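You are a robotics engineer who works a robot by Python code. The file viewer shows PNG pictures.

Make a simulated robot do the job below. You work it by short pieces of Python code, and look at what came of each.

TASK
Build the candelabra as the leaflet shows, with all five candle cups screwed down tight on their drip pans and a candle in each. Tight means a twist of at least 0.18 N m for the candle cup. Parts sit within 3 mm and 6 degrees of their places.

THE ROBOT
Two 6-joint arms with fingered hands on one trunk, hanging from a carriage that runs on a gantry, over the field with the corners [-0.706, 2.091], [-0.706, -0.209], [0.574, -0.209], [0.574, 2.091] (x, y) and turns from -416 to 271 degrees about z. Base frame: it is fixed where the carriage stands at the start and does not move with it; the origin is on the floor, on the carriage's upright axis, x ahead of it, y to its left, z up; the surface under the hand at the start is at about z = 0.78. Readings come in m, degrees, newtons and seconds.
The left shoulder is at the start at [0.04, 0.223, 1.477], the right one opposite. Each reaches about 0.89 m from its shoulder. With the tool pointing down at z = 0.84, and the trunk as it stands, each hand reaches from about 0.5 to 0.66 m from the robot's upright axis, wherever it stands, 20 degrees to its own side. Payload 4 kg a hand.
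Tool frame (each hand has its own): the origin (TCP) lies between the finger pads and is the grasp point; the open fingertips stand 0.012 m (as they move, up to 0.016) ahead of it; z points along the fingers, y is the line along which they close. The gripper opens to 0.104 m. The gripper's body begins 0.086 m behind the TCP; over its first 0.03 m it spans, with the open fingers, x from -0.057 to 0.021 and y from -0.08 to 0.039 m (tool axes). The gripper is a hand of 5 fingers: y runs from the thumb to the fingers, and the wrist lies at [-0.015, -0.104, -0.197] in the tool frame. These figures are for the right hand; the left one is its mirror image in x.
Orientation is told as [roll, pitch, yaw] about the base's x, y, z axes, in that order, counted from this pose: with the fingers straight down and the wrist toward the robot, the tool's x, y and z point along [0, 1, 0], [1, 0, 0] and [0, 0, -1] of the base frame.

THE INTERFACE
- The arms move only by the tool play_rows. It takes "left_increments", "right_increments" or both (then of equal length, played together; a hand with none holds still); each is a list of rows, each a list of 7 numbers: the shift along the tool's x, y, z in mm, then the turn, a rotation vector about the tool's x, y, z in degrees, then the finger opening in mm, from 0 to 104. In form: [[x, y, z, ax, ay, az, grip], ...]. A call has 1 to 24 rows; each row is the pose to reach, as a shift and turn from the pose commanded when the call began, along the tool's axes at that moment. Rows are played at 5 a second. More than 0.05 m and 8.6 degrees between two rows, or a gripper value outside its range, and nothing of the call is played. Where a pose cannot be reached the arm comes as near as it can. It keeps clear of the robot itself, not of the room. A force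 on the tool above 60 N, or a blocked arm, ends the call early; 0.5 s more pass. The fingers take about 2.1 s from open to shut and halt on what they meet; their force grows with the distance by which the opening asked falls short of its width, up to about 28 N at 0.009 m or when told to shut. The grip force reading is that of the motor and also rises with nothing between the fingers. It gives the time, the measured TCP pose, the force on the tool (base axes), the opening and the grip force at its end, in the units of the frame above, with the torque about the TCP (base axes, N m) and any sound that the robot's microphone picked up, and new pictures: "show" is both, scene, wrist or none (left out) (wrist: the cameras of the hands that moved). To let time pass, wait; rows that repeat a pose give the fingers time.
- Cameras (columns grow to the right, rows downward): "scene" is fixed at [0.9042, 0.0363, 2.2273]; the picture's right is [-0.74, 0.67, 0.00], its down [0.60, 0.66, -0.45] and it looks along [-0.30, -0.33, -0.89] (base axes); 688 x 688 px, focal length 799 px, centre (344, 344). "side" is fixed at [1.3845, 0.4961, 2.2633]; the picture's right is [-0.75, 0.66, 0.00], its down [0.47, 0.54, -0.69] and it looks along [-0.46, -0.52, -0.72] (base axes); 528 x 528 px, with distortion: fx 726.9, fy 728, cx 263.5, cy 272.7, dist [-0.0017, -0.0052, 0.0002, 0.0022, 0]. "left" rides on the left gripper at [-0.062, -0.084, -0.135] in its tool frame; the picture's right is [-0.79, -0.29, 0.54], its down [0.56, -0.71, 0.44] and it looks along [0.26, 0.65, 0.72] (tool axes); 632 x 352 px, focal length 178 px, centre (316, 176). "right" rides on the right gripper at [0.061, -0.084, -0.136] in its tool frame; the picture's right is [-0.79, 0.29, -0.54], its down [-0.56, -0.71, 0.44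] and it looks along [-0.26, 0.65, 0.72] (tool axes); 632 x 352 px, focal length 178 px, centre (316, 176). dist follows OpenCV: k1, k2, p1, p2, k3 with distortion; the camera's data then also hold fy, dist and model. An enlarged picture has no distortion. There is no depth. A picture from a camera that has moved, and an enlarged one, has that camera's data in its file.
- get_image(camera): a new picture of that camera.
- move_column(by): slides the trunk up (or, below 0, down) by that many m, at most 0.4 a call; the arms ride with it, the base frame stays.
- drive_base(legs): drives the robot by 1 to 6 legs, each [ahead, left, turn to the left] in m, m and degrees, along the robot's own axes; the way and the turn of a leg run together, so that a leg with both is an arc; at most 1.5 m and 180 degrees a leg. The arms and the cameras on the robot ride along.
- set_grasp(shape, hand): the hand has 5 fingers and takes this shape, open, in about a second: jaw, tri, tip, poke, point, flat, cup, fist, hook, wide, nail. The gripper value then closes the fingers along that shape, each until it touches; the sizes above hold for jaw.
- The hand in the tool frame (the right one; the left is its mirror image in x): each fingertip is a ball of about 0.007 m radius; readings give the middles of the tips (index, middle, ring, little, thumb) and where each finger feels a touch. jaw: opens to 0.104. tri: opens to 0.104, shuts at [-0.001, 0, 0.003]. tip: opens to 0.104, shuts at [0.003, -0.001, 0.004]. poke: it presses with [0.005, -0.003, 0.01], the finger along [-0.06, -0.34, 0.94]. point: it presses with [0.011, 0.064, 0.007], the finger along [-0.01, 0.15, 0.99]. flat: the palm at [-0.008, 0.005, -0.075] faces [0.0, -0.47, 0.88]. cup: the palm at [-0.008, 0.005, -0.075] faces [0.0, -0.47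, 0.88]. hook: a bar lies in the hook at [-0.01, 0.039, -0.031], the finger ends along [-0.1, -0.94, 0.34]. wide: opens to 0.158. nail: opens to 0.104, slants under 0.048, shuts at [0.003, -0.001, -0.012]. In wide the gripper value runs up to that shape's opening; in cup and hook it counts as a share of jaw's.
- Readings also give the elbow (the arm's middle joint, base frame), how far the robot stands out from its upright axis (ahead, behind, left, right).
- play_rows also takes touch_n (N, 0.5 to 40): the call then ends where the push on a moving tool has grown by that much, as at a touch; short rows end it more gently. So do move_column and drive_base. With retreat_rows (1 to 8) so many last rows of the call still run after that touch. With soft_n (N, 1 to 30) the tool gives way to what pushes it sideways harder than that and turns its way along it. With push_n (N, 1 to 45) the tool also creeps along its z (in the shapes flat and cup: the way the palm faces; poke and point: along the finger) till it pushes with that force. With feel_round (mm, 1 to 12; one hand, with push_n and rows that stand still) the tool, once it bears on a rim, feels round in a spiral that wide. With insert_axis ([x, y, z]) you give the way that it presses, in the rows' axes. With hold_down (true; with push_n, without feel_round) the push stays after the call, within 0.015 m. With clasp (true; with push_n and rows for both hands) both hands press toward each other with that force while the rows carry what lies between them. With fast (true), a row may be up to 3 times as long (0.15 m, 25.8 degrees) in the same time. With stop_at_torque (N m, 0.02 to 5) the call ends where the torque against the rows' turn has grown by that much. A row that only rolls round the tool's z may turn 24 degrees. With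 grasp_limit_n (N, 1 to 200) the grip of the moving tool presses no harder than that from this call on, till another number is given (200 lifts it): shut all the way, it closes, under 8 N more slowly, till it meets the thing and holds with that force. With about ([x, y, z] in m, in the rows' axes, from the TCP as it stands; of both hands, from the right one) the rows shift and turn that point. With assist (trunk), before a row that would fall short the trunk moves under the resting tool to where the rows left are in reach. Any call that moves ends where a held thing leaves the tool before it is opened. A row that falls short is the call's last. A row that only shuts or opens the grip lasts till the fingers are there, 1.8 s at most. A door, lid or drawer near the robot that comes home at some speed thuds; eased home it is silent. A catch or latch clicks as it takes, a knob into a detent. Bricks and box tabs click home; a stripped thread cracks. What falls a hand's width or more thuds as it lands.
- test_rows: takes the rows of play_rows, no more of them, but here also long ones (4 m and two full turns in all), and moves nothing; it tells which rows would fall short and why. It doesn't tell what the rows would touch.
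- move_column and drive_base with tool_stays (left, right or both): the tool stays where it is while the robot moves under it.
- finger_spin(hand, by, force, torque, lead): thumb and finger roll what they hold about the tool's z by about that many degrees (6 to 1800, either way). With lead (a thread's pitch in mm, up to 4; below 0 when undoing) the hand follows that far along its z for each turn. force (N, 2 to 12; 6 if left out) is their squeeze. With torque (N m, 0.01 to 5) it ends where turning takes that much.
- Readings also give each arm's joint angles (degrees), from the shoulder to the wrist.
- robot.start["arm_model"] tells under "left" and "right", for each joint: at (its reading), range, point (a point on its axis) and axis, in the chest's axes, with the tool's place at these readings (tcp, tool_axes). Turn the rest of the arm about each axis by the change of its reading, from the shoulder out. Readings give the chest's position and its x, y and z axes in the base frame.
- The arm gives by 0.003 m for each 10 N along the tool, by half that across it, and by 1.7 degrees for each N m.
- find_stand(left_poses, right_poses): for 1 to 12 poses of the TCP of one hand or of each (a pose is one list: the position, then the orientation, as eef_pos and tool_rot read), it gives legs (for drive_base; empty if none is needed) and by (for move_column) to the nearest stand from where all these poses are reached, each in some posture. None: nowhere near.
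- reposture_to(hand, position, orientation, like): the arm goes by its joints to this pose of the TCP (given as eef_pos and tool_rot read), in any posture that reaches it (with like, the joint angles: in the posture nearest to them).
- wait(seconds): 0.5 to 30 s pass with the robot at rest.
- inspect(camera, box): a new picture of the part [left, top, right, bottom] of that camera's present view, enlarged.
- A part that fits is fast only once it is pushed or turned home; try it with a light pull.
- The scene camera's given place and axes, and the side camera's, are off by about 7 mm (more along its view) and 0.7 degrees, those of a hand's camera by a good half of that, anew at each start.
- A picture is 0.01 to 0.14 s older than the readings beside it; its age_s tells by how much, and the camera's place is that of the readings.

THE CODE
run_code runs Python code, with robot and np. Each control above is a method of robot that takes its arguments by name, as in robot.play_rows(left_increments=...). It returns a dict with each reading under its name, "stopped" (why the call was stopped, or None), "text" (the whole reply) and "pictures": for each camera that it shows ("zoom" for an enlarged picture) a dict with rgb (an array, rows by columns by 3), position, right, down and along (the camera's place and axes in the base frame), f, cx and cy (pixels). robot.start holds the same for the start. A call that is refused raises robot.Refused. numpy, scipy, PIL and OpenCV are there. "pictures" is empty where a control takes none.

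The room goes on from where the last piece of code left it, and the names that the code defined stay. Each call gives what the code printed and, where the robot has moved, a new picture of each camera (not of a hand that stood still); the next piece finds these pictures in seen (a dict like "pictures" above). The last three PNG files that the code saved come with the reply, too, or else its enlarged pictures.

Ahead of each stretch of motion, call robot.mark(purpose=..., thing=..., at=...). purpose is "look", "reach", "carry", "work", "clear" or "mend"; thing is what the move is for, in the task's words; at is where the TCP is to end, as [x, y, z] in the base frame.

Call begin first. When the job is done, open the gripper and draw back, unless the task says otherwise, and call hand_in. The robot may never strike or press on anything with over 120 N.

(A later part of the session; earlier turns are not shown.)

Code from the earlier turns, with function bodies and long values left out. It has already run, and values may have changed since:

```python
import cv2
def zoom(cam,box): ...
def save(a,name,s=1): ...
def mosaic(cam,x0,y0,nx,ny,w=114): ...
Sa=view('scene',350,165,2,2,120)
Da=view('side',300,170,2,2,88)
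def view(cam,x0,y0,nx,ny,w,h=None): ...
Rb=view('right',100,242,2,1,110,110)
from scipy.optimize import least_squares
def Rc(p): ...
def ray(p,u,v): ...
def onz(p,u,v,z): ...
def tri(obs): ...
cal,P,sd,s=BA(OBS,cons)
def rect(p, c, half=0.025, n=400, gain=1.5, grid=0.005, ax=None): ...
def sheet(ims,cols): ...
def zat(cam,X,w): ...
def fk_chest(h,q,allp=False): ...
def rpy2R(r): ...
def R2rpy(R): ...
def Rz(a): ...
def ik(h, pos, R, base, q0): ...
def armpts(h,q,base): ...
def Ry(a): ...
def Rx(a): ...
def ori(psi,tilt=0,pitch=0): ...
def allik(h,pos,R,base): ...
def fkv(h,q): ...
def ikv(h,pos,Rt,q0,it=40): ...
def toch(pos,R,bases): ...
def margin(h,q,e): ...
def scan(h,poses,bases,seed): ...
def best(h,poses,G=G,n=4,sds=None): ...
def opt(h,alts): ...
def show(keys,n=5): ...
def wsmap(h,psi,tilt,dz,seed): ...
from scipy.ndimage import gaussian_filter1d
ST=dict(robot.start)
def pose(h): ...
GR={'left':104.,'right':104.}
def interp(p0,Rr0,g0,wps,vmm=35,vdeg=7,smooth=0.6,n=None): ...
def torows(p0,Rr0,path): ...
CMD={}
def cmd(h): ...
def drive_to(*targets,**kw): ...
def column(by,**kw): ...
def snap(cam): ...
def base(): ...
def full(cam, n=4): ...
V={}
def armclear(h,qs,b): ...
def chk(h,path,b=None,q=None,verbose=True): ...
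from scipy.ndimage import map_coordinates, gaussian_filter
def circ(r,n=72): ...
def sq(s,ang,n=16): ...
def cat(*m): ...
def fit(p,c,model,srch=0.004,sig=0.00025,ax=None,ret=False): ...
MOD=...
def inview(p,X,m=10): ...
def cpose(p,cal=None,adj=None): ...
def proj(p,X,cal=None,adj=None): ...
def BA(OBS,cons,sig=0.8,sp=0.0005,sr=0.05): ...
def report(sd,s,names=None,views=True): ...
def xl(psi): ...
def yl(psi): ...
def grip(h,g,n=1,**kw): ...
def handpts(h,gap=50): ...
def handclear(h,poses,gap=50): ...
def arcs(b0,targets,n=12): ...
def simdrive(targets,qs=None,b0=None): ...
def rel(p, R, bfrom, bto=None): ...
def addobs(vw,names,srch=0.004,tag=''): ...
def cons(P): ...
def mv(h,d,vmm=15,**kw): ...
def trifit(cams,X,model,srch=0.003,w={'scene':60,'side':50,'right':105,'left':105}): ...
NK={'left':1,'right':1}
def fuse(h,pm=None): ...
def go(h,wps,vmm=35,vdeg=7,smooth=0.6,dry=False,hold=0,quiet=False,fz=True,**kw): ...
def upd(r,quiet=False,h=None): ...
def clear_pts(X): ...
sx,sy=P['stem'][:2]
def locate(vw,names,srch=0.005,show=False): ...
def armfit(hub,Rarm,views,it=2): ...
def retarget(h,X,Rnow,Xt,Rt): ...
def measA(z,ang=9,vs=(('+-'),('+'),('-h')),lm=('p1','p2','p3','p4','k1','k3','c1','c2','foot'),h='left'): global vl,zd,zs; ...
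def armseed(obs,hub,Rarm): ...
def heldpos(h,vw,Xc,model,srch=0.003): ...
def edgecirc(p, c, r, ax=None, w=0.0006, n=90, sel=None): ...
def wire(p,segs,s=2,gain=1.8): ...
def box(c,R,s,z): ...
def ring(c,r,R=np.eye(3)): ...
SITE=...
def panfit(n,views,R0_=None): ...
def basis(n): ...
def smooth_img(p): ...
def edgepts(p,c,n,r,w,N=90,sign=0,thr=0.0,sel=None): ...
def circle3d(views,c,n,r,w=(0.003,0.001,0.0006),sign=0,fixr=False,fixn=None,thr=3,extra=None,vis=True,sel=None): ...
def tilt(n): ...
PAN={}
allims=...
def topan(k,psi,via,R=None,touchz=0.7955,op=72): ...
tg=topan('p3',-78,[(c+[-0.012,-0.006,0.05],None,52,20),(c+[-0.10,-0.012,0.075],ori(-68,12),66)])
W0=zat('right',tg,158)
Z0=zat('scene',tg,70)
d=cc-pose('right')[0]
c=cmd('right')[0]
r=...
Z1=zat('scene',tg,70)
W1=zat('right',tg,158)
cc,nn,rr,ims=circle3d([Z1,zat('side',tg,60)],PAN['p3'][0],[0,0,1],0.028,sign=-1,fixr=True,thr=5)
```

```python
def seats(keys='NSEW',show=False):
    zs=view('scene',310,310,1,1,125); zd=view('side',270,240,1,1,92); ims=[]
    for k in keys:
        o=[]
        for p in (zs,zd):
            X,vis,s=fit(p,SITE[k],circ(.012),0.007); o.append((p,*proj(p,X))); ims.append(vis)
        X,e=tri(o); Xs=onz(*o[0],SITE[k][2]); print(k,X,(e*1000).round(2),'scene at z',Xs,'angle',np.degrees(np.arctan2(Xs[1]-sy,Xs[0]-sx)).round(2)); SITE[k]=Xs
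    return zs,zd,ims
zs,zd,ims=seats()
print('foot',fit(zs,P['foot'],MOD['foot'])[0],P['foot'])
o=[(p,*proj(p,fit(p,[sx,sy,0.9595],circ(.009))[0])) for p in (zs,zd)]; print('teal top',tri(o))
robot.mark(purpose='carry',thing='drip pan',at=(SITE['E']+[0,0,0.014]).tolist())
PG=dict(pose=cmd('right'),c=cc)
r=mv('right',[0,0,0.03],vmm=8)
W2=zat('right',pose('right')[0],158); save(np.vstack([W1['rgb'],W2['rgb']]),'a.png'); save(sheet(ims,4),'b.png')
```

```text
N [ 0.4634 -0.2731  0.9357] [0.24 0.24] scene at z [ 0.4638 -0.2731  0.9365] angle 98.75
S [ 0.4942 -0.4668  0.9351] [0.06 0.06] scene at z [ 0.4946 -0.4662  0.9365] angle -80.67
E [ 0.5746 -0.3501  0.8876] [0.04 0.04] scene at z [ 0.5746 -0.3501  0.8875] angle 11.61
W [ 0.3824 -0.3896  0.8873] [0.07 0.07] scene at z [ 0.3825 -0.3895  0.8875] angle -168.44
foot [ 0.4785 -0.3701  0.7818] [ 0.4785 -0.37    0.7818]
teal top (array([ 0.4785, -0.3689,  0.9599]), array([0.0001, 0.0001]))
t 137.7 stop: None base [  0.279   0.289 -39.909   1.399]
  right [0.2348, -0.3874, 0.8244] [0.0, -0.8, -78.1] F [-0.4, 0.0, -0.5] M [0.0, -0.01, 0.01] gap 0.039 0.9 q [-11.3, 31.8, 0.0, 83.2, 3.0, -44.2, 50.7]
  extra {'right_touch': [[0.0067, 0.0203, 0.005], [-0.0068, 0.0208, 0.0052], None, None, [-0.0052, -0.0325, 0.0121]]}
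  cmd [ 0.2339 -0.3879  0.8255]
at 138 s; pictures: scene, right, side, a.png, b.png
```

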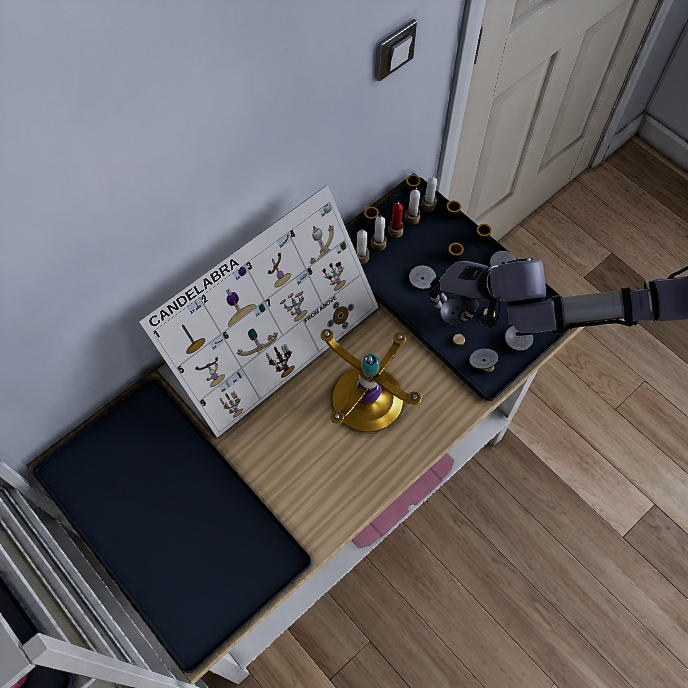

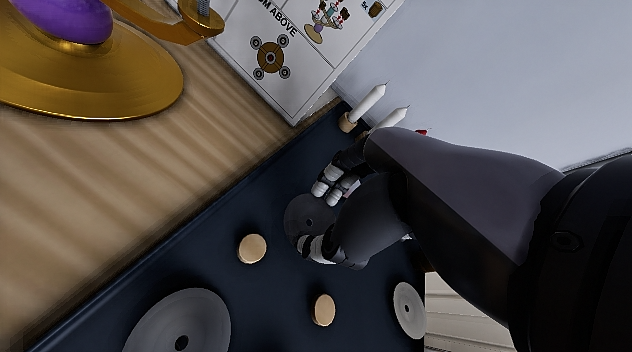

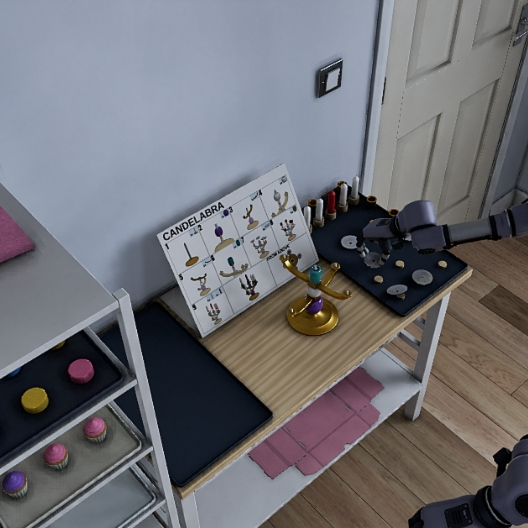

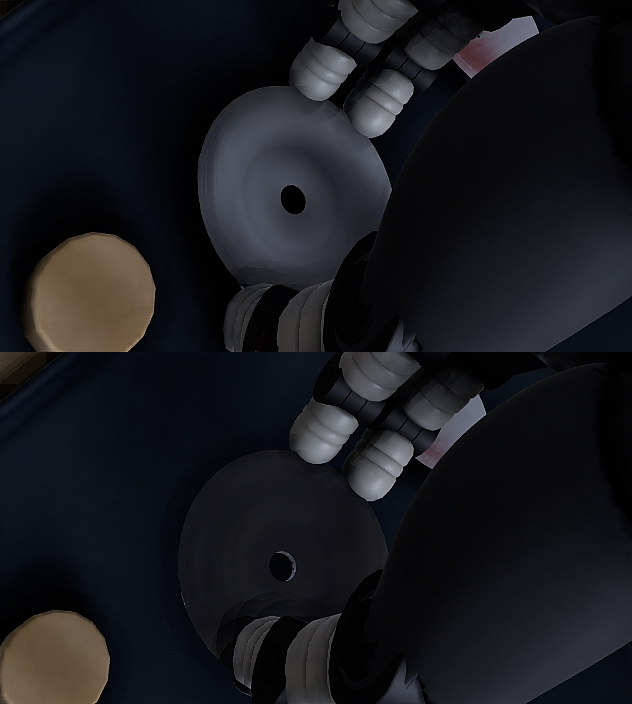

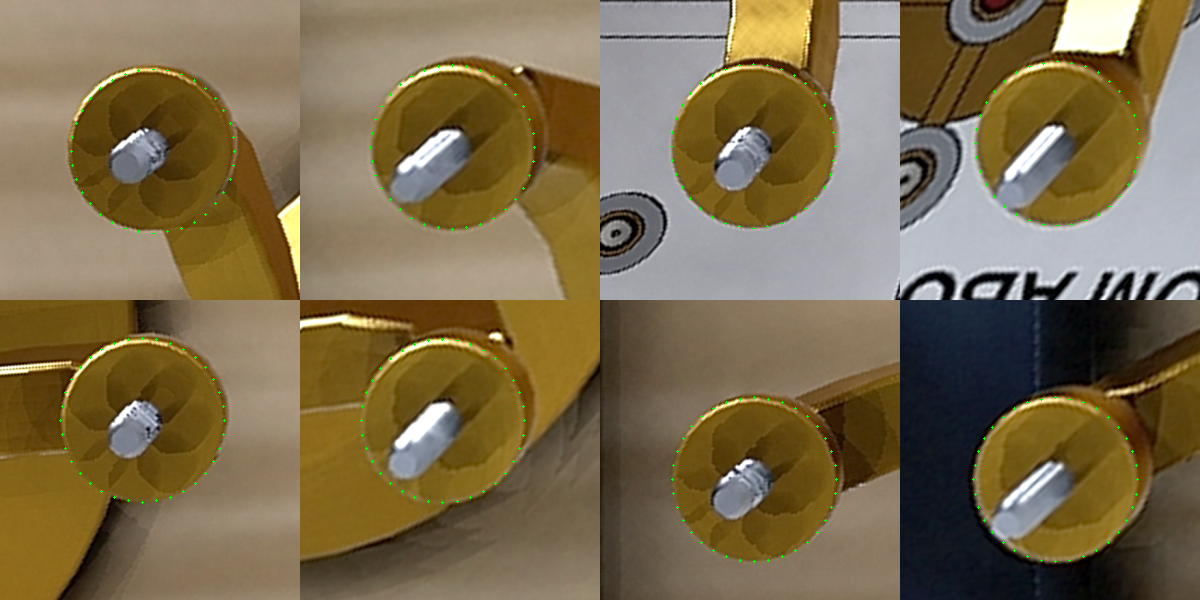

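```python
Z2=zat('scene',tg+[0,0,0.02],70); D2=zat('side',tg+[0,0,0.02],60)
save(np.hstack([np.clip(Z2['rgb'][80:608]*1.6,0,255),np.clip(D2['rgb']*1.6,0,255)]),'a.png',1.3)
```

```text
at 138 s; pictures: a.png
```

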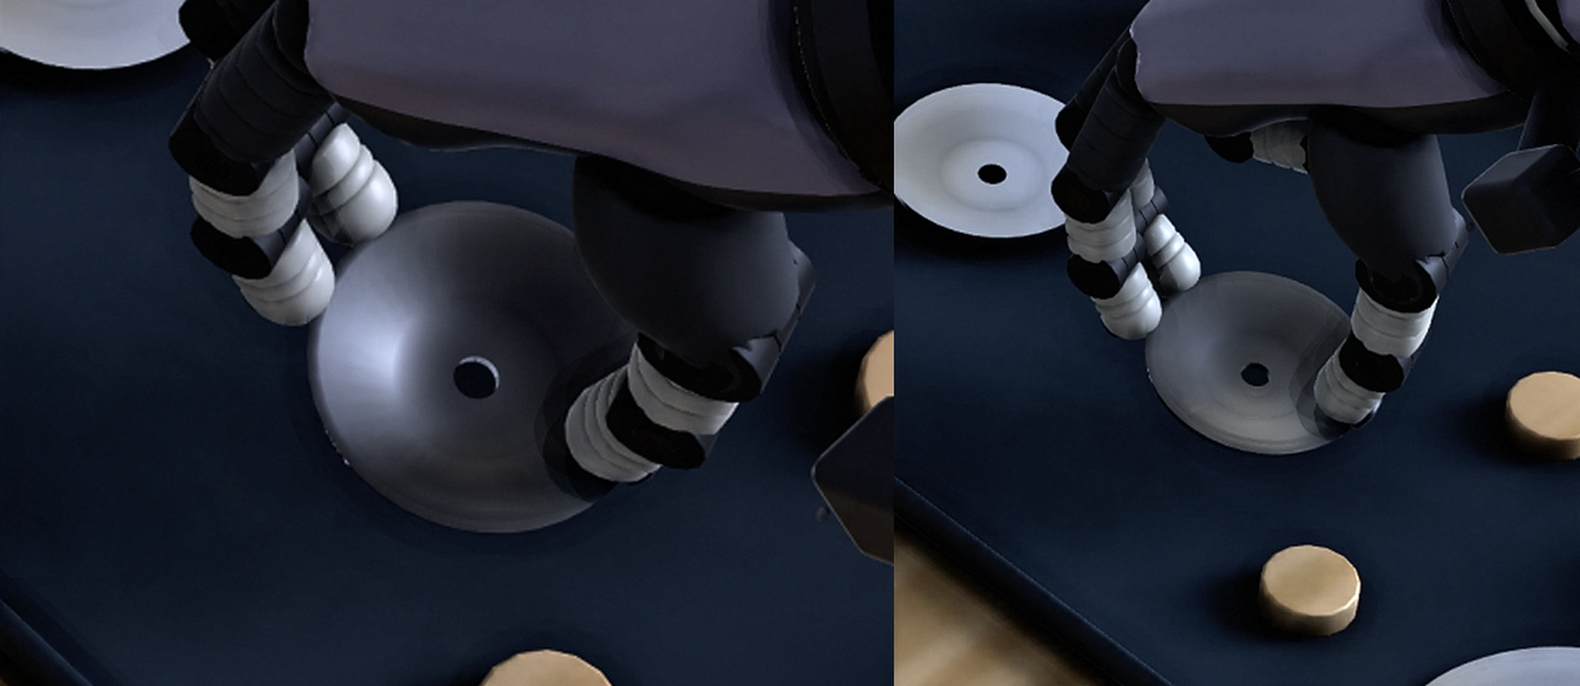

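```python
c0,e=tri([(Z2,476/1.3,377/1.3+80),(D2,1255/1.3-688,374/1.3)]); print('hole',c0,e)
n0=np.array([0.0,0.2,1]);n0/=np.linalg.norm(n0)
cc,nn,rr,ims=circle3d([Z2,D2,W2],c0+0.005*n0,n0,0.028,w=(0.004,0.002,0.001,0.0006),fixr=True,thr=0.5); print(cc,tilt(nn))
p,R=pose('right'); print('in tool',R.T@(cc-p),R.T@nn); print(ST['right_fingertips'],ST['right_touch'])
save(sheet(ims,3),'a.png',1.5)
```

```text
hole [ 0.2327 -0.3832  0.8091] [0.0002 0.0002]
[ 0.2323 -0.3824  0.8135] (8.2, 84)
in tool [-0.0014 -0.0055  0.0108] [ 0.0442 -0.1225 -0.9915]
[[0.0079, 0.0257, 0.0044], [-0.0101, 0.0262, 0.0051], [-0.0252, -0.0067, -0.0596], [-0.042, -0.0097, -0.066], [0.0008, -0.0303, 0.0031]] [[0.0067, 0.0203, 0.005], [-0.0068, 0.0208, 0.0052], None, None, [-0.0052, -0.0325, 0.0121]]
at 138 s; pictures: a.png
```

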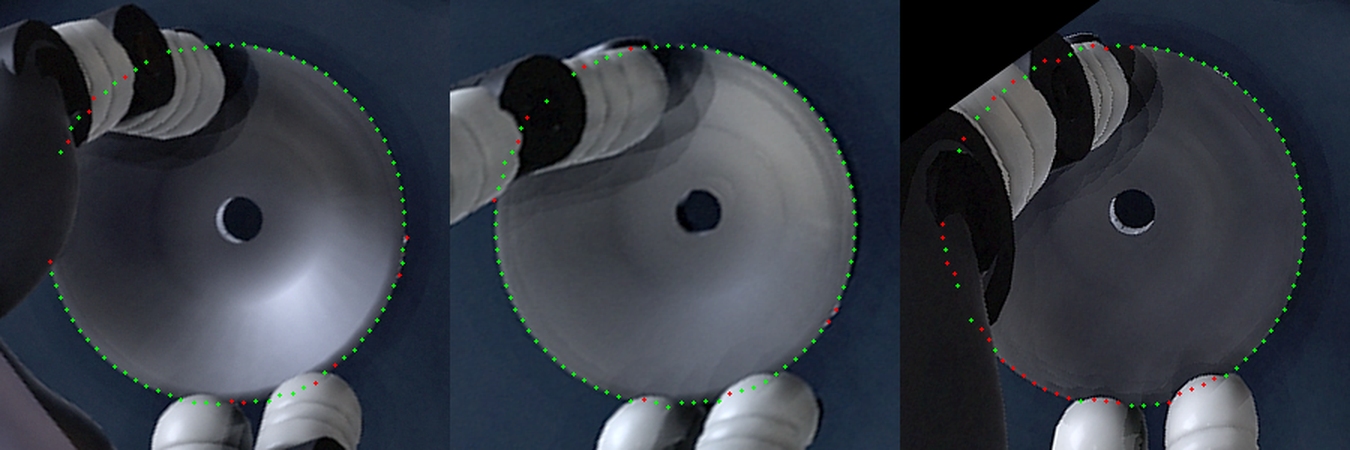

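```python
robot.mark(purpose='mend',thing='drip pan',at=[0.234,-0.388,0.80])
c=cmd('right')[0]
r=go('right',[(c+[0,0,-0.018],None,None,7),(c+[0,0,-0.0235],None,None,2)],smooth=0.3,touch_n=2)
r=grip('right',70)
r=upd(robot.set_grasp(shape='nail',hand='right'),h='right'); GR['right']=104; print(r['right_fingertips'])
Z2=zat('scene',tg,80); D2=zat('side',tg,70)
cc,nn,rr,ims=circle3d([Z2,D2],[0.2325,-0.384,0.7887],[0,0,1],0.028,w=(0.006,0.003,0.001,0.0006),sign=-1,fixr=True,thr=2); print(cc,tilt(nn))
save(np.hstack([np.clip(Z2['rgb'][80:608]*1.6,0,255),np.clip(D2['rgb']*1.6,0,255)]),'a.png',1.3)
```

```text
t 139.5 stop: stopped in row 6 (right hand): the held thing left the tool; the commanded pose is now the measured one base [  0.279   0.289 -39.909   1.399]
  right [0.2342, -0.389, 0.8054] [0.0, -0.8, -78.1] F [-0.7, -0.6, 1.0] M [0.02, 0.02, -0.02] gap 0.0395 0.0 q [-9.4, 29.7, 0.0, 78.3, 1.7, -41.0, 49.5]
  cmd [ 0.2339 -0.3879  0.8054]
t 140.5 stop: None base [  0.279   0.289 -39.909   1.399]
  right [0.234, -0.389, 0.8053] [0.0, -0.8, -78.1] F [-0.28, 0.13, 0.14] M [-0.01, 0.02, 0.0] gap 0.0691 0.0 q [-9.4, 29.7, 0.0, 78.3, 1.6, -41.0, 49.6]
  tips [[0.0091, 0.042, 0.0041], [-0.0101, 0.0428, 0.0042], [-0.0259, -0.0065, -0.0553], [-0.0419, -0.0106, -0.062], [-0.0002, -0.0434, 0.0022]]
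t 141.4 stop: None base [  0.279   0.289 -39.909   1.399]
  right [0.234, -0.3889, 0.8053] [0.0, -0.8, -78.1] F [0.7, 0.1, 0.2] M [0.0, 0.02, 0.0] gap 0.0925 0.1 q [-9.4, 29.7, 0.0, 78.3, 1.6, -41.0, 49.6]
[[0.0106, 0.0577, 0.0033], [-0.0096, -0.0044, -0.043], [-0.0259, -0.0065, -0.0553], [-0.0419, -0.0106, -0.062], [0.0006, -0.0596, 0.0012]]
[ 0.2327 -0.384   0.7894] (0.2, -168)
at 142 s; pictures: scene, right, side, a.png
```

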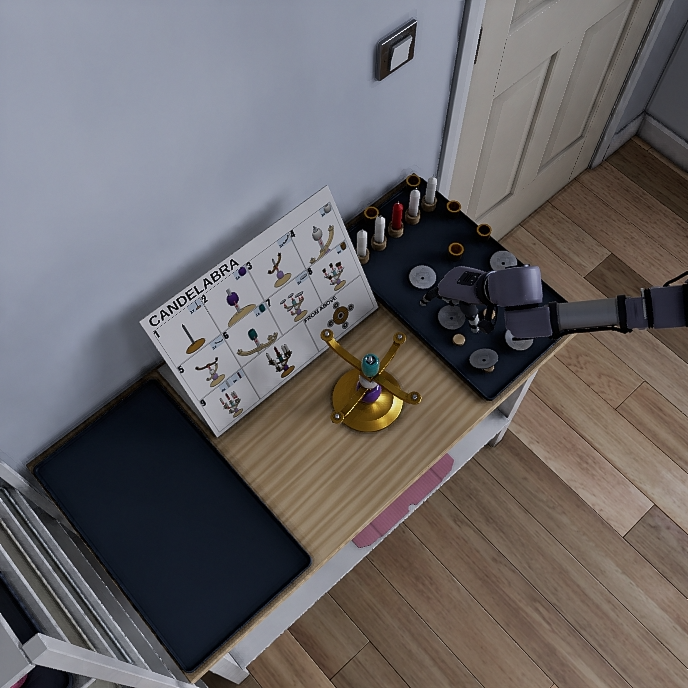

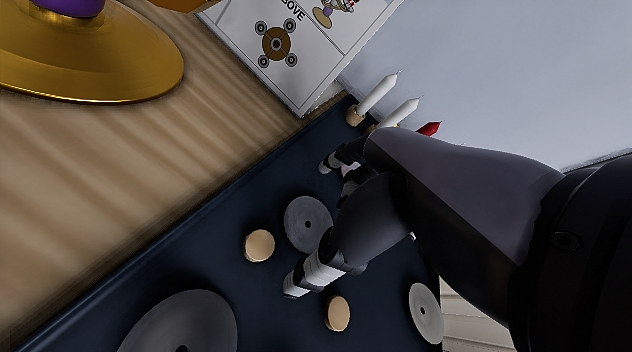

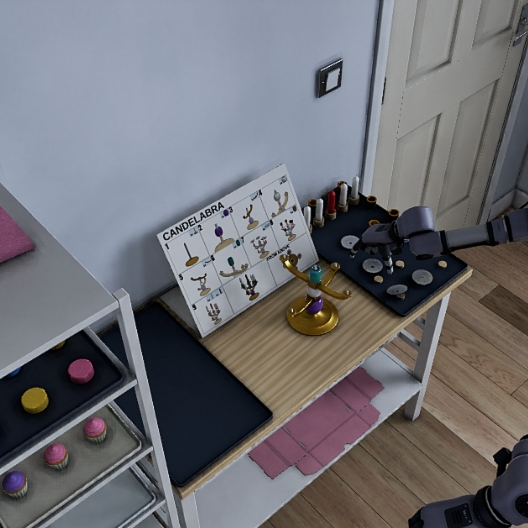

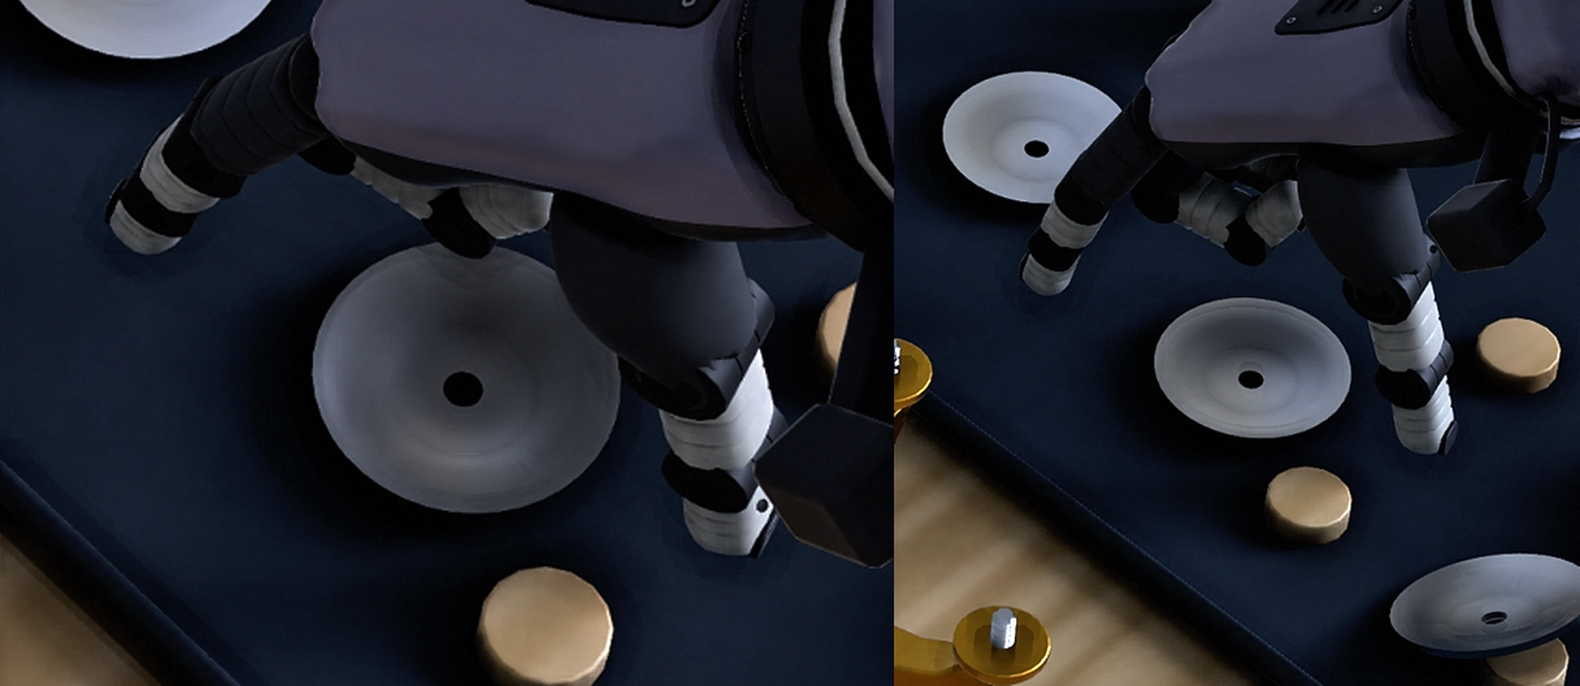

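```python
psi=-78; pc=np.array([0.2327,-0.384,0.7887])
tg=pc-0.004*xl(psi)+0.0005*yl(psi); tg[2]=0.8054
r=go('right',[(tg,None,58)],smooth=0.3,hold=2); print(r['right_fingertips'])
Z2=zat('scene',tg,60); D2=zat('side',tg,50)
save(np.hstack([np.clip(Z2['rgb'][80:608]*1.6,0,255),np.clip(D2['rgb']*1.6,0,255)]),'a.png',1.3)
```

```text
t 144.3 stop: None base [  0.279   0.289 -39.909   1.399]
  right [0.2269, -0.3856, 0.8045] [0.0, -0.8, -78.1] F [0.21, -0.05, 0.16] M [-0.02, 0.02, 0.03] gap 0.0579 0.1 q [-10.6, 30.3, 0.0, 78.8, 1.8, -40.5, 50.2]
  cmd [ 0.2285 -0.3854  0.8052]
[[0.0092, 0.0356, -0.0047], [-0.0095, -0.004, -0.0473], [-0.0259, -0.0065, -0.0553], [-0.0419, -0.0106, -0.062], [0.0001, -0.0361, -0.0061]]
at 144 s; pictures: scene, right, side, a.png
```

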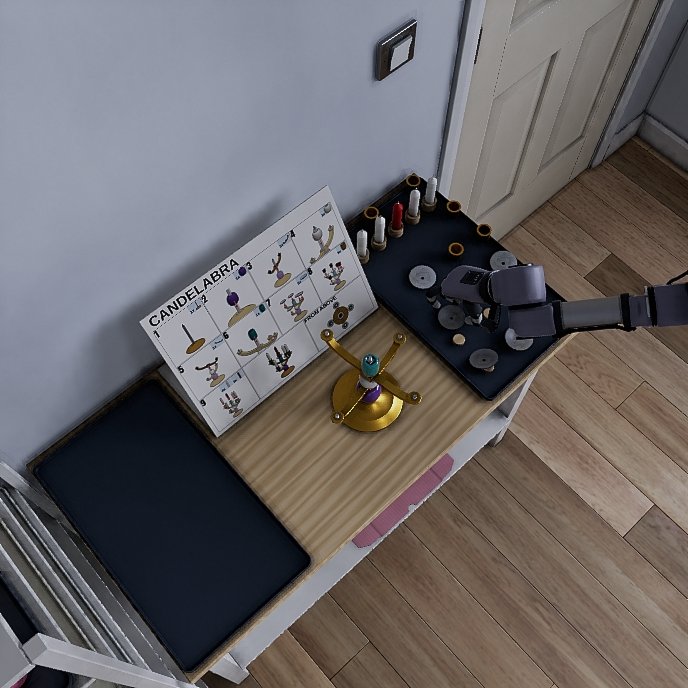

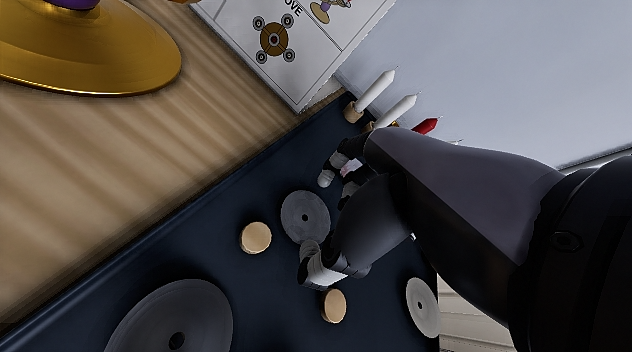

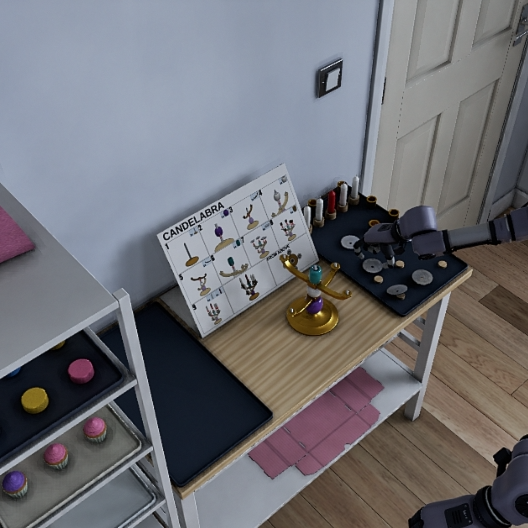

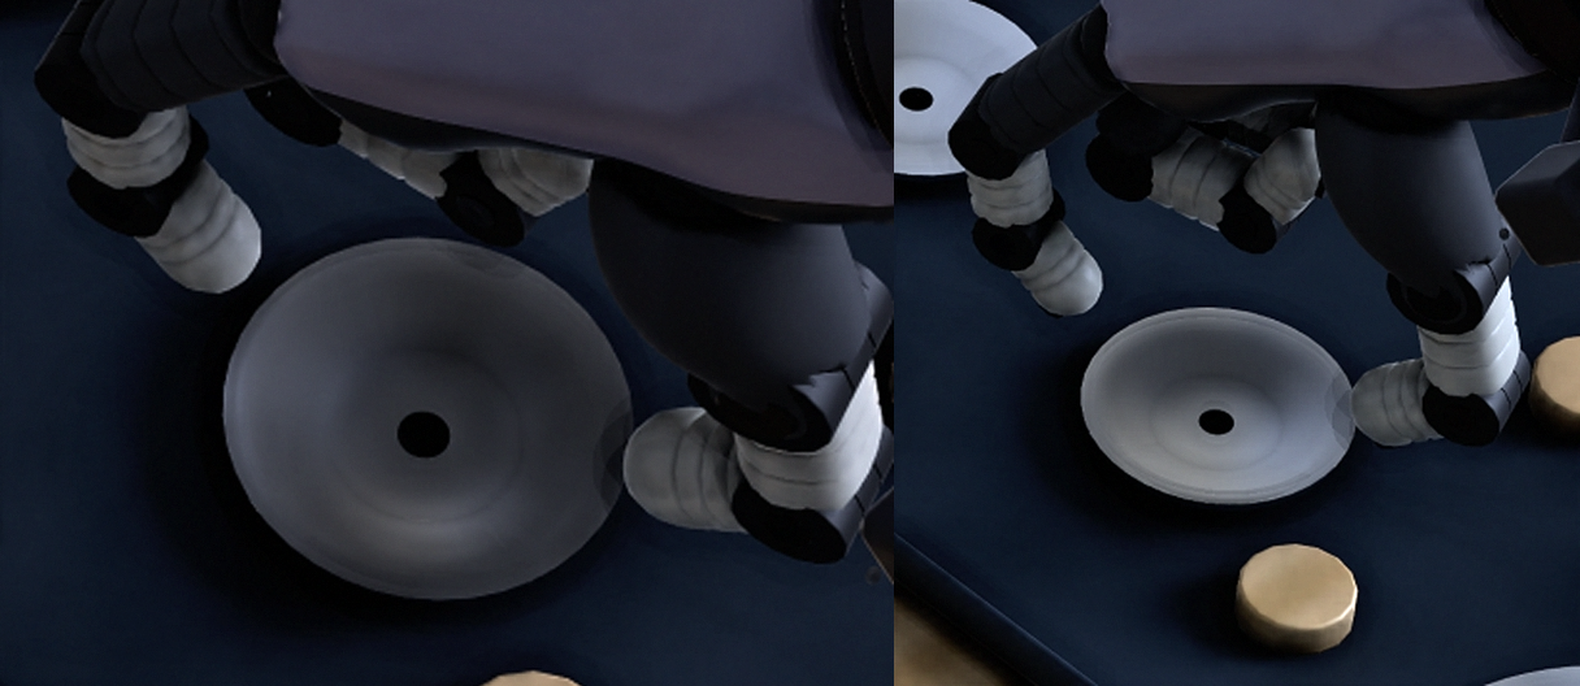

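```python
a_=onz(Z2,215/1.3,245/1.3+80,0.808); b_=onz(Z2,678/1.3,468/1.3+80,0.8095); print(a_,b_,(a_+b_)/2-pc)
d=pc-(a_+b_)/2; d[2]=0; d*=0.7
c=cmd('right')[0]+d
robot.mark(purpose='reach',thing='drip pan',at=[c[0],c[1],0.787])
r=go('right',[(c+[0,0,-0.004],None,64,4),(c+[0,0,-0.013],None,64,4),(c+[0,0,-0.024],None,64,1.5)],smooth=0.3,touch_n=2)
print(r['right_fingertips'])
r=grip('right',30,n=4,grasp_limit_n=5,push_n=3)
print(r['text'][:1500])
Z2=zat('scene',tg,60); D2=zat('side',tg,50)
cc,nn,rr,ims=circle3d([Z2,D2],pc,[0,0,1],0.028,w=(0.004,0.002,0.001,0.0006),sign=-1,fixr=True,thr=1.5); print(cc,tilt(nn))
save(np.hstack([np.clip(Z2['rgb'][80:608]*1.6,0,255),np.clip(D2['rgb']*1.6,0,255)]),'a.png',1.3)
```

```text
[ 0.2439 -0.4165  0.808 ] [ 0.2226 -0.3502  0.8095] [0.0006 0.0007 0.0201]
t 146.2 stop: stopped in row 7 (right hand): the force on the tool changed by as much as was asked; the commanded pose now lies on the row's line, as far along as the tool got base [  0.279   0.289 -39.909   1.399]
  right [0.2283, -0.3861, 0.7916] [0.0, -0.7, -78.1] F [-0.4, 0.6, 0.1] M [0.03, 0.0, -0.02] gap 0.0635 0.1 q [-9.1, 29.0, 0.0, 75.4, 1.0, -38.4, 49.4]
  extra {'right_touch': [None, None, None, None, [0.0043, -0.0414, 0.0075]]}
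  cmd [ 0.2281 -0.3858  0.7916]
[[0.009, 0.0376, -0.0013], [-0.0095, -0.004, -0.0473], [-0.0259, -0.0065, -0.0553], [-0.0416, -0.0096, -0.0622], [0.0003, -0.0402, -0.0021]]
t 148.5 stop: None base [  0.279   0.288 -39.909   1.399]
  right [0.2294, -0.3859, 0.7867] [0.0, -0.8, -78.0] F [0.11, 0.07, 0.6] M [0.05, 0.01, 0.02] gap 0.0299 0.0 q [-8.5, 28.5, 0.0, 74.0, 0.6, -37.4, 49.2]
  extra {'right_touch': [[0.0084, 0.0216, -0.005], None, None, None, [0.004, -0.0266, -0.0056]]}
  tips [[0.0081, 0.0211, -0.0123], [-0.0095, -0.004, -0.0473], [-0.0259, -0.0065, -0.0553], [-0.0422, -0.01, -0.061], [0.0007, -0.0233, -0.0133]]
time_s: 148.5
left_eef_pos: [0.843, 0.2882, 1.0774]
left_tool_rot: [0.0, 0.0, -39.9]
left_force: [0.6, 0.3, -0.5]
left_mean force: [-0.12, -0.04, 0.08]
left_moment: [0.01, -0.04, 0.04]
left_finger_gap: 0.0435
left_grasp_force: 0.0
left_shape: tri
left_fingertips: [[-0.0079, 0.0291, 0.004], [0.0099, 0.0297, 0.0037], [0.0258, -0.0069, -0.0565], [0.0411, -0.0094, -0.062], [0.0003, -0.0294, 0.0039]]
left_joint angles: [-4.4, 38.8, 0.0, 133.5, 28.0, -85.7, 25.6]
left_elbow: [0.5994, 0.5933, 1.1284]
right_eef_pos: [0.2294, -0.3859, 0.7867]
right_tool_rot: [0.0, -0.8, -78.0]
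right_force: [0.0, -0.9, 2.4]
right_mean force: [0.11, 0.07, 0.6]
right_moment: [0.05, 0.01, 0.02]
right_finger_gap: 0.0299
right_grasp_force: 0.0
right_shape: nail
right_fingertips: [[0.0081, 0.0211, -0.0123], [-0.0095, -0.004, -0.0473], [-0.0259, -0.0065, -0.0553], [-0.0422, -0.01, -0.061], [0.0007, -0.0233, -0.0133]]
right_touch: [[0.0084, 0.0216, -0.005], -, -, -, [0.004, -0.0266, -0.0056]]
right_joint angles: [-8.5, 28.5, 0.0, 74.0, 0.6, -37.4, 49.2]
right_elbow: [0.0501, -0.0229, 1.0941]
right joints allow a turn about the tool's z of: [110.0, -90.0]
trunk travel left (down, up): [-0.652, 0.148]
robot x, y, heading: [0.2779, 0.2874, -39.9]
stands out: [0.496, 0.094, 0.517, 0.614]
chest position: [0.2792, 0.2885, 1.3993]
chest axes: [[0.7671, -0.6416, 0.0001], [0.6416, 0.7671, -0.0002], [0.0, 0.0002, 1.0]]
[ 0.2325 -0.3841  0.7891] (0.2, 166)
at 149 s; pictures: scene, right, side, a.png
```

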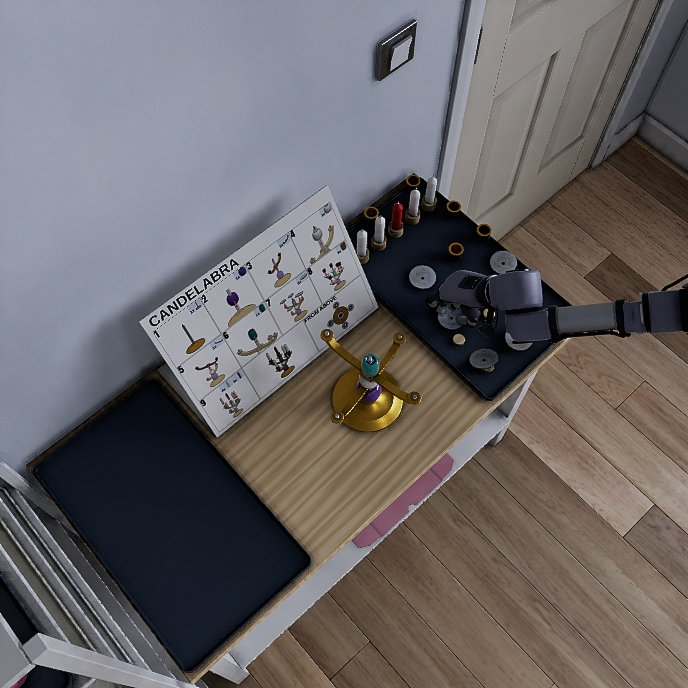

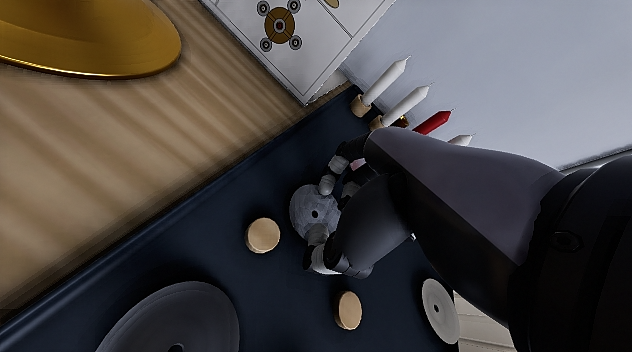

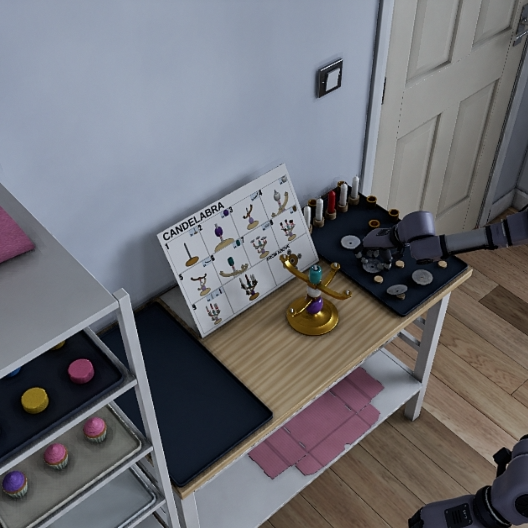

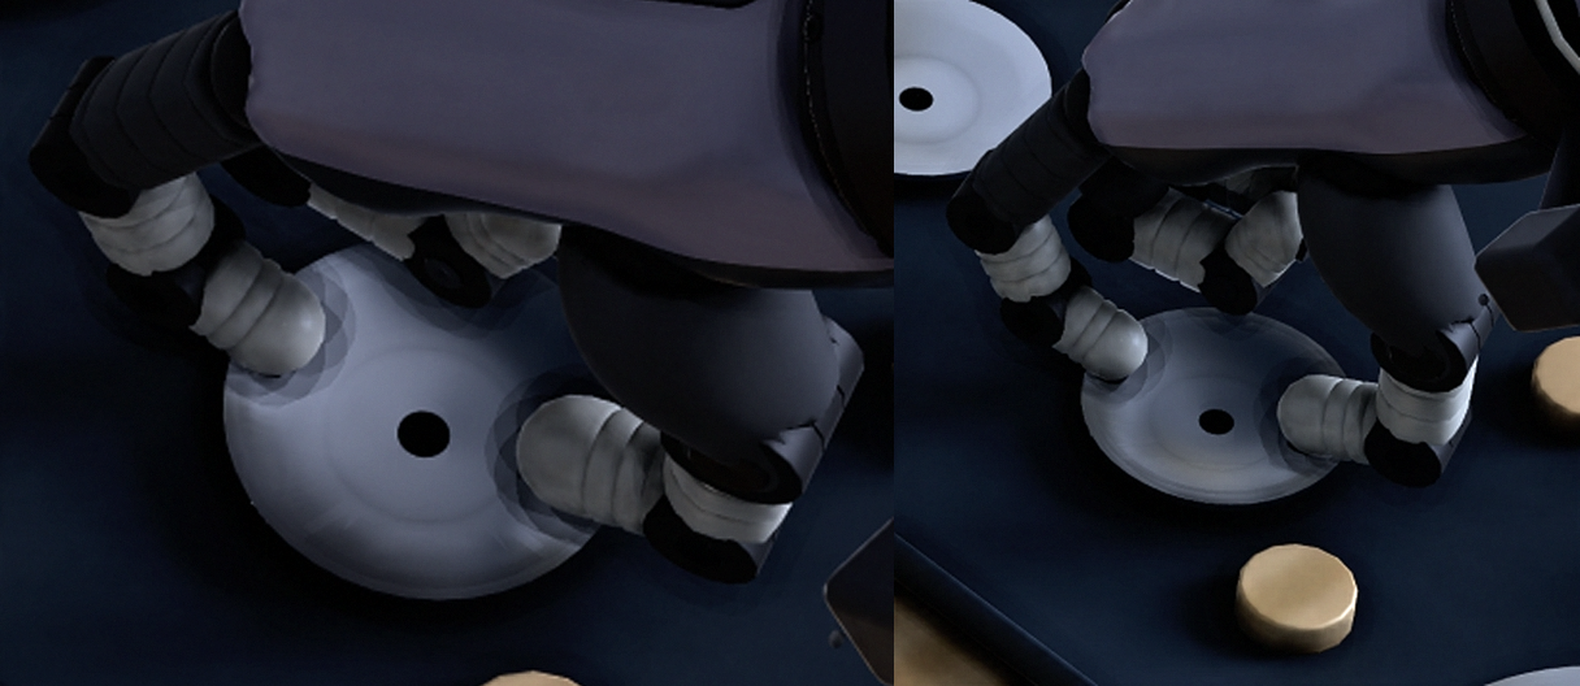

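```python
CMD['right']=(np.array([0.2286,-0.3858,0.787]),ori(psi,0,-1)); NK['right']=3
c=cmd('right')[0].copy(); c[2]=0
robot.mark(purpose='mend',thing='drip pan',at=[c[0],c[1],0.781])
r=go('right',[(c+[0,0,0.800],None,34,7),(c+[0,0,0.803],None,61,7)],smooth=0.3,hold=1)
c=cmd('right')[0].copy(); c[2]=0
r=go('right',[(c+[0,0,0.793],None,61,4),(c+[0,0,0.784],None,61,1.5)],smooth=0.3,touch_n=2.5); print(r['right_fingertips'])
def nailshut(h='right',lim=6):
    p0,Rr0=cmd(h); dz=Rr0[:,2]
    seq=[(0.002,57),(0.0035,57),(0.005,53),(0.0062,53),(0.0075,49),(0.0085,49),(0.009,45),(0.009,45)]
    r=robot.play_rows(**{h+'_increments':torows(p0,Rr0,[(p0+dz*a,Rr0,g) for a,g in seq])},grasp_limit_n=lim)
    CMD[h]=(p0+dz*seq[-1][0],Rr0); GR[h]=seq[-1][1]; upd(r,h=h); print(r[h+'_fingertips']); return r
r=nailshut()
Z2=zat('scene',tg,60); D2=zat('side',tg,50)
cc,nn,rr,ims=circle3d([Z2,D2],pc,[0,0,1],0.028,w=(0.004,0.002,0.001,0.0006),sign=-1,fixr=True,thr=1.5); print(cc,tilt(nn))
save(np.hstack([np.clip(Z2['rgb'][80:608]*1.6,0,255),np.clip(D2['rgb']*1.6,0,255)]),'a.png',1.3)
```

```text
t 150.9 stop: None base [  0.279   0.289 -39.909   1.399]
  right [0.2283, -0.3852, 0.8014] [0.0, -0.8, -78.1] F [0.3, -0.9, 0.7] M [0.0, 0.0, 0.01] gap 0.0607 0.0 q [-10.1, 29.9, 0.0, 77.9, 1.5, -40.0, 50.0]
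  cmd [ 0.2285 -0.3856  0.8026]
t 152.8 stop: stopped in row 7 (right hand): the force on the tool changed by as much as was asked; the commanded pose now lies on the row's line, as far along as the tool got base [  0.279   0.289 -39.909   1.399]
  right [0.2288, -0.3866, 0.7897] [0.0, -0.7, -78.1] F [0.6, -0.1, 0.2] M [0.01, 0.0, -0.01] gap 0.061 0.0 q [-8.7, 28.8, 0.0, 74.8, 0.9, -38.1, 49.3]
  cmd [ 0.2285 -0.3857  0.7897]
[[0.0088, 0.0374, -0.0024], [-0.0095, -0.004, -0.0473], [-0.0259, -0.0065, -0.0553], [-0.0422, -0.01, -0.061], [0.0012, -0.0383, -0.0045]]
t 154.9 stop: None base [  0.279   0.288 -39.913   1.399]
  right [0.2284, -0.387, 0.7843] [0.3, -0.4, -77.9] F [-1.3, 4.6, 12.4] M [0.33, 0.01, 0.02] gap 0.0555 5.9 q [-8.3, 28.5, 0.0, 73.8, 1.4, -37.6, 48.5]
  extra {'right_touch': [[0.01, 0.0256, -0.0005], None, None, None, [0.0055, -0.0341, -0.0001]]}
[[0.0079, 0.029, -0.0063], [-0.0105, -0.0018, -0.0588], [-0.0277, -0.0038, -0.0654], [-0.0429, -0.0065, -0.0713], [-0.0003, -0.0369, -0.0077]]
[ 0.2319 -0.3827  0.7891] (0.3, 170)
at 155 s; pictures: scene, right, side, a.png
```

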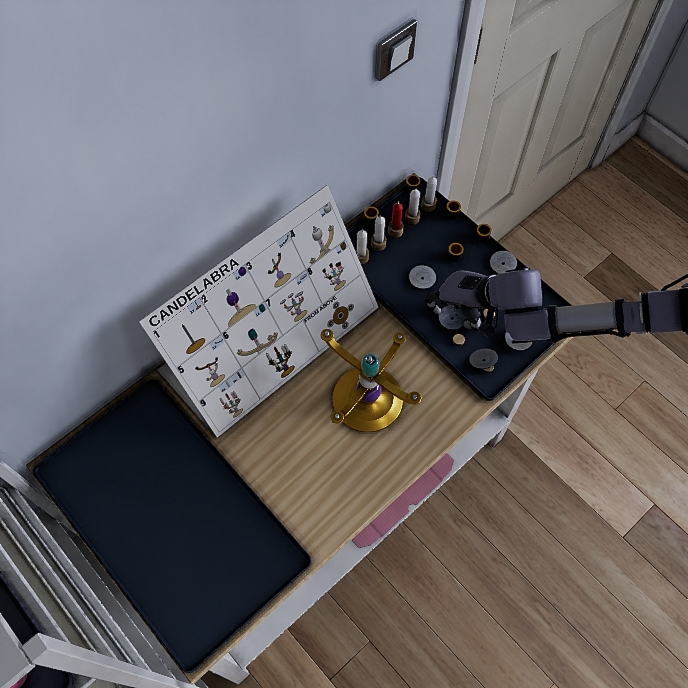

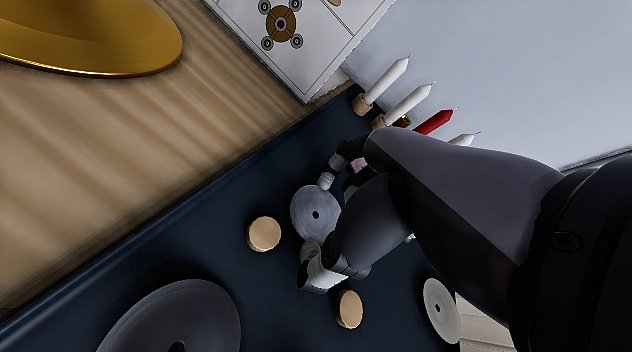

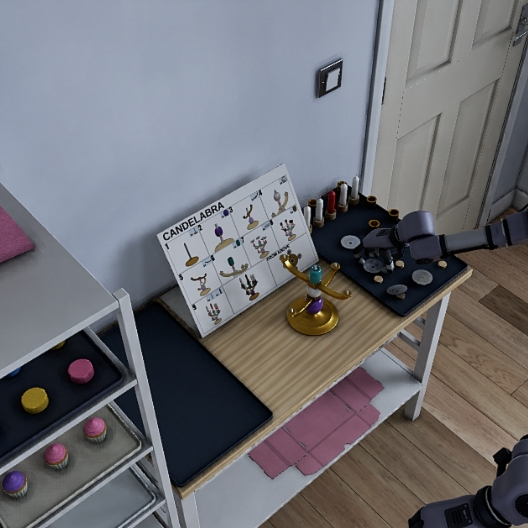

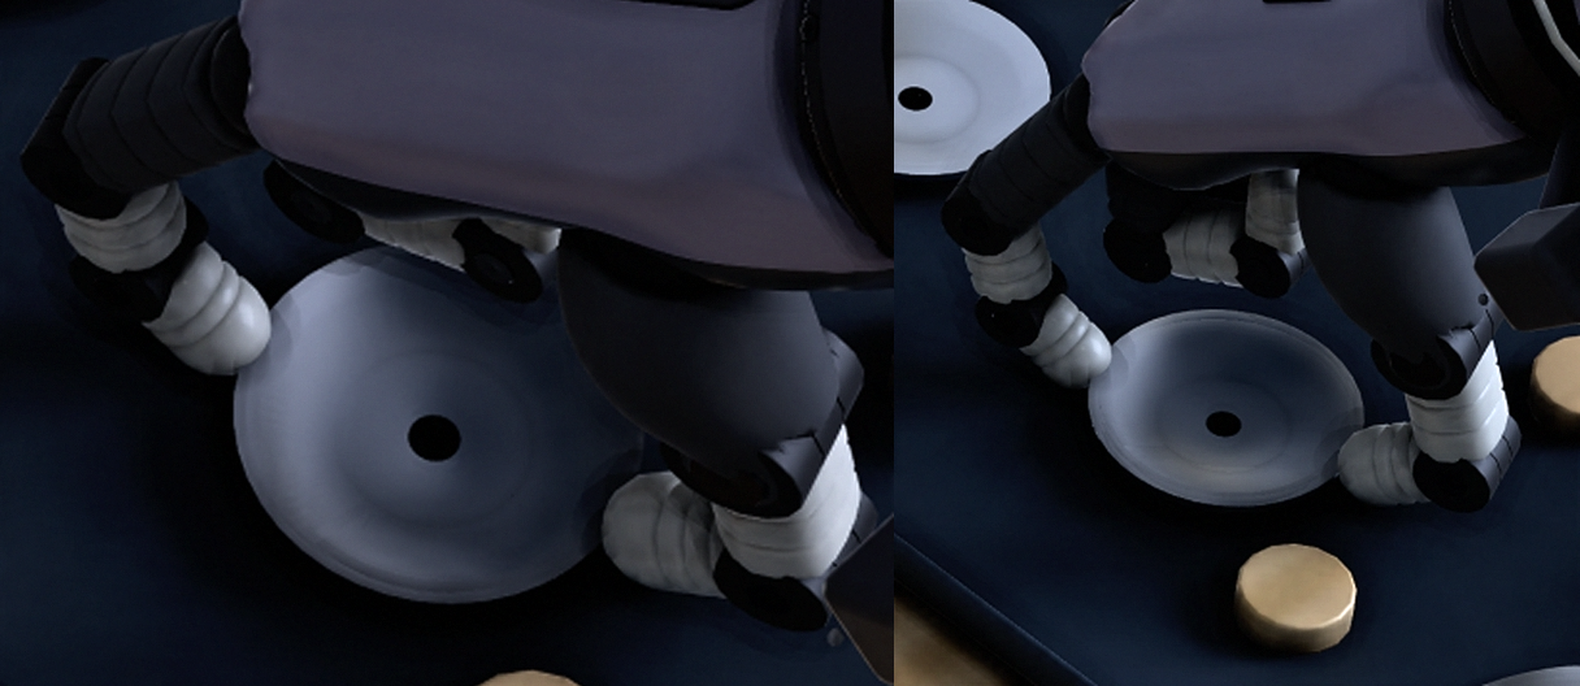

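```python
c=cmd('right')[0]
p0,Rr0=cmd('right')
seq=[0.001,0.002,0.0022,0.0022,0.0022,0.0022]
r=robot.play_rows(right_increments=torows(p0,Rr0,[(p0+[0,0,a],Rr0,42) for a in seq])); CMD['right']=(p0+[0,0,seq[-1]],Rr0); GR['right']=42; upd(r,h='right'); print(r['right_fingertips'])
robot.mark(purpose='carry',thing='drip pan',at=(SITE['E']+[0,0,0.004]).tolist())
r=mv('right',[0,0,0.016],vmm=5,hold=2); print(r['right_fingertips'])
Z2=zat('scene',tg,60); D2=zat('side',tg,50); W2=zat('right',pose('right')[0],158)
cc,nn,rr,ims=circle3d([Z2,D2],pc+[0,0,0.014],[0,0,1],0.028,w=(0.005,0.003,0.002,0.001,0.0006),sign=-1,fixr=True,thr=1.5); print(cc,tilt(nn))
save(np.hstack([np.clip(Z2['rgb'][80:608]*1.6,0,255),np.clip(D2['rgb']*1.6,0,255)]),'a.png',1.3); save(np.clip(W2['rgb']*1.6,0,255),'b.png',1.5)
```

```text
t 156.3 stop: None base [  0.279   0.289 -39.913   1.399]
  right [0.228, -0.3863, 0.7832] [0.1, -0.7, -77.9] F [-0.36, 1.17, 2.59] M [0.11, 0.0, 0.01] gap 0.0537 5.8 q [-8.2, 28.3, 0.0, 73.3, 0.6, -37.1, 49.0]
  extra {'right_touch': [[0.0085, 0.0251, -0.0078], None, None, None, [0.0033, -0.03, -0.0049]]}
[[0.0086, 0.0301, -0.008], [-0.0105, -0.0018, -0.0588], [-0.0277, -0.0038, -0.0654], [-0.0429, -0.0065, -0.0713], [0.0001, -0.0345, -0.0087]]
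t 158.0 stop: None base [  0.279   0.289 -39.909   1.399]
  right [0.2291, -0.386, 0.7995] [0.1, -0.9, -78.0] F [0.14, 0.02, -0.55] M [-0.01, 0.01, -0.01] gap 0.0537 5.6 q [-9.8, 29.6, 0.0, 77.2, 1.4, -39.6, 49.8]
  extra {'right_touch': [[0.0075, 0.0251, -0.0081], None, None, None, [0.0002, -0.028, -0.0083]]}
  cmd [ 0.2287 -0.3858  0.799 ]
[[0.0086, 0.0301, -0.008], [-0.0105, -0.0018, -0.0588], [-0.0277, -0.0038, -0.0654], [-0.0429, -0.0065, -0.0713], [0.0001, -0.0345, -0.0087]]
[ 0.232  -0.3844  0.8038] (1.5, 161)
at 158 s; pictures: scene, right, side, a.png, b.png
```

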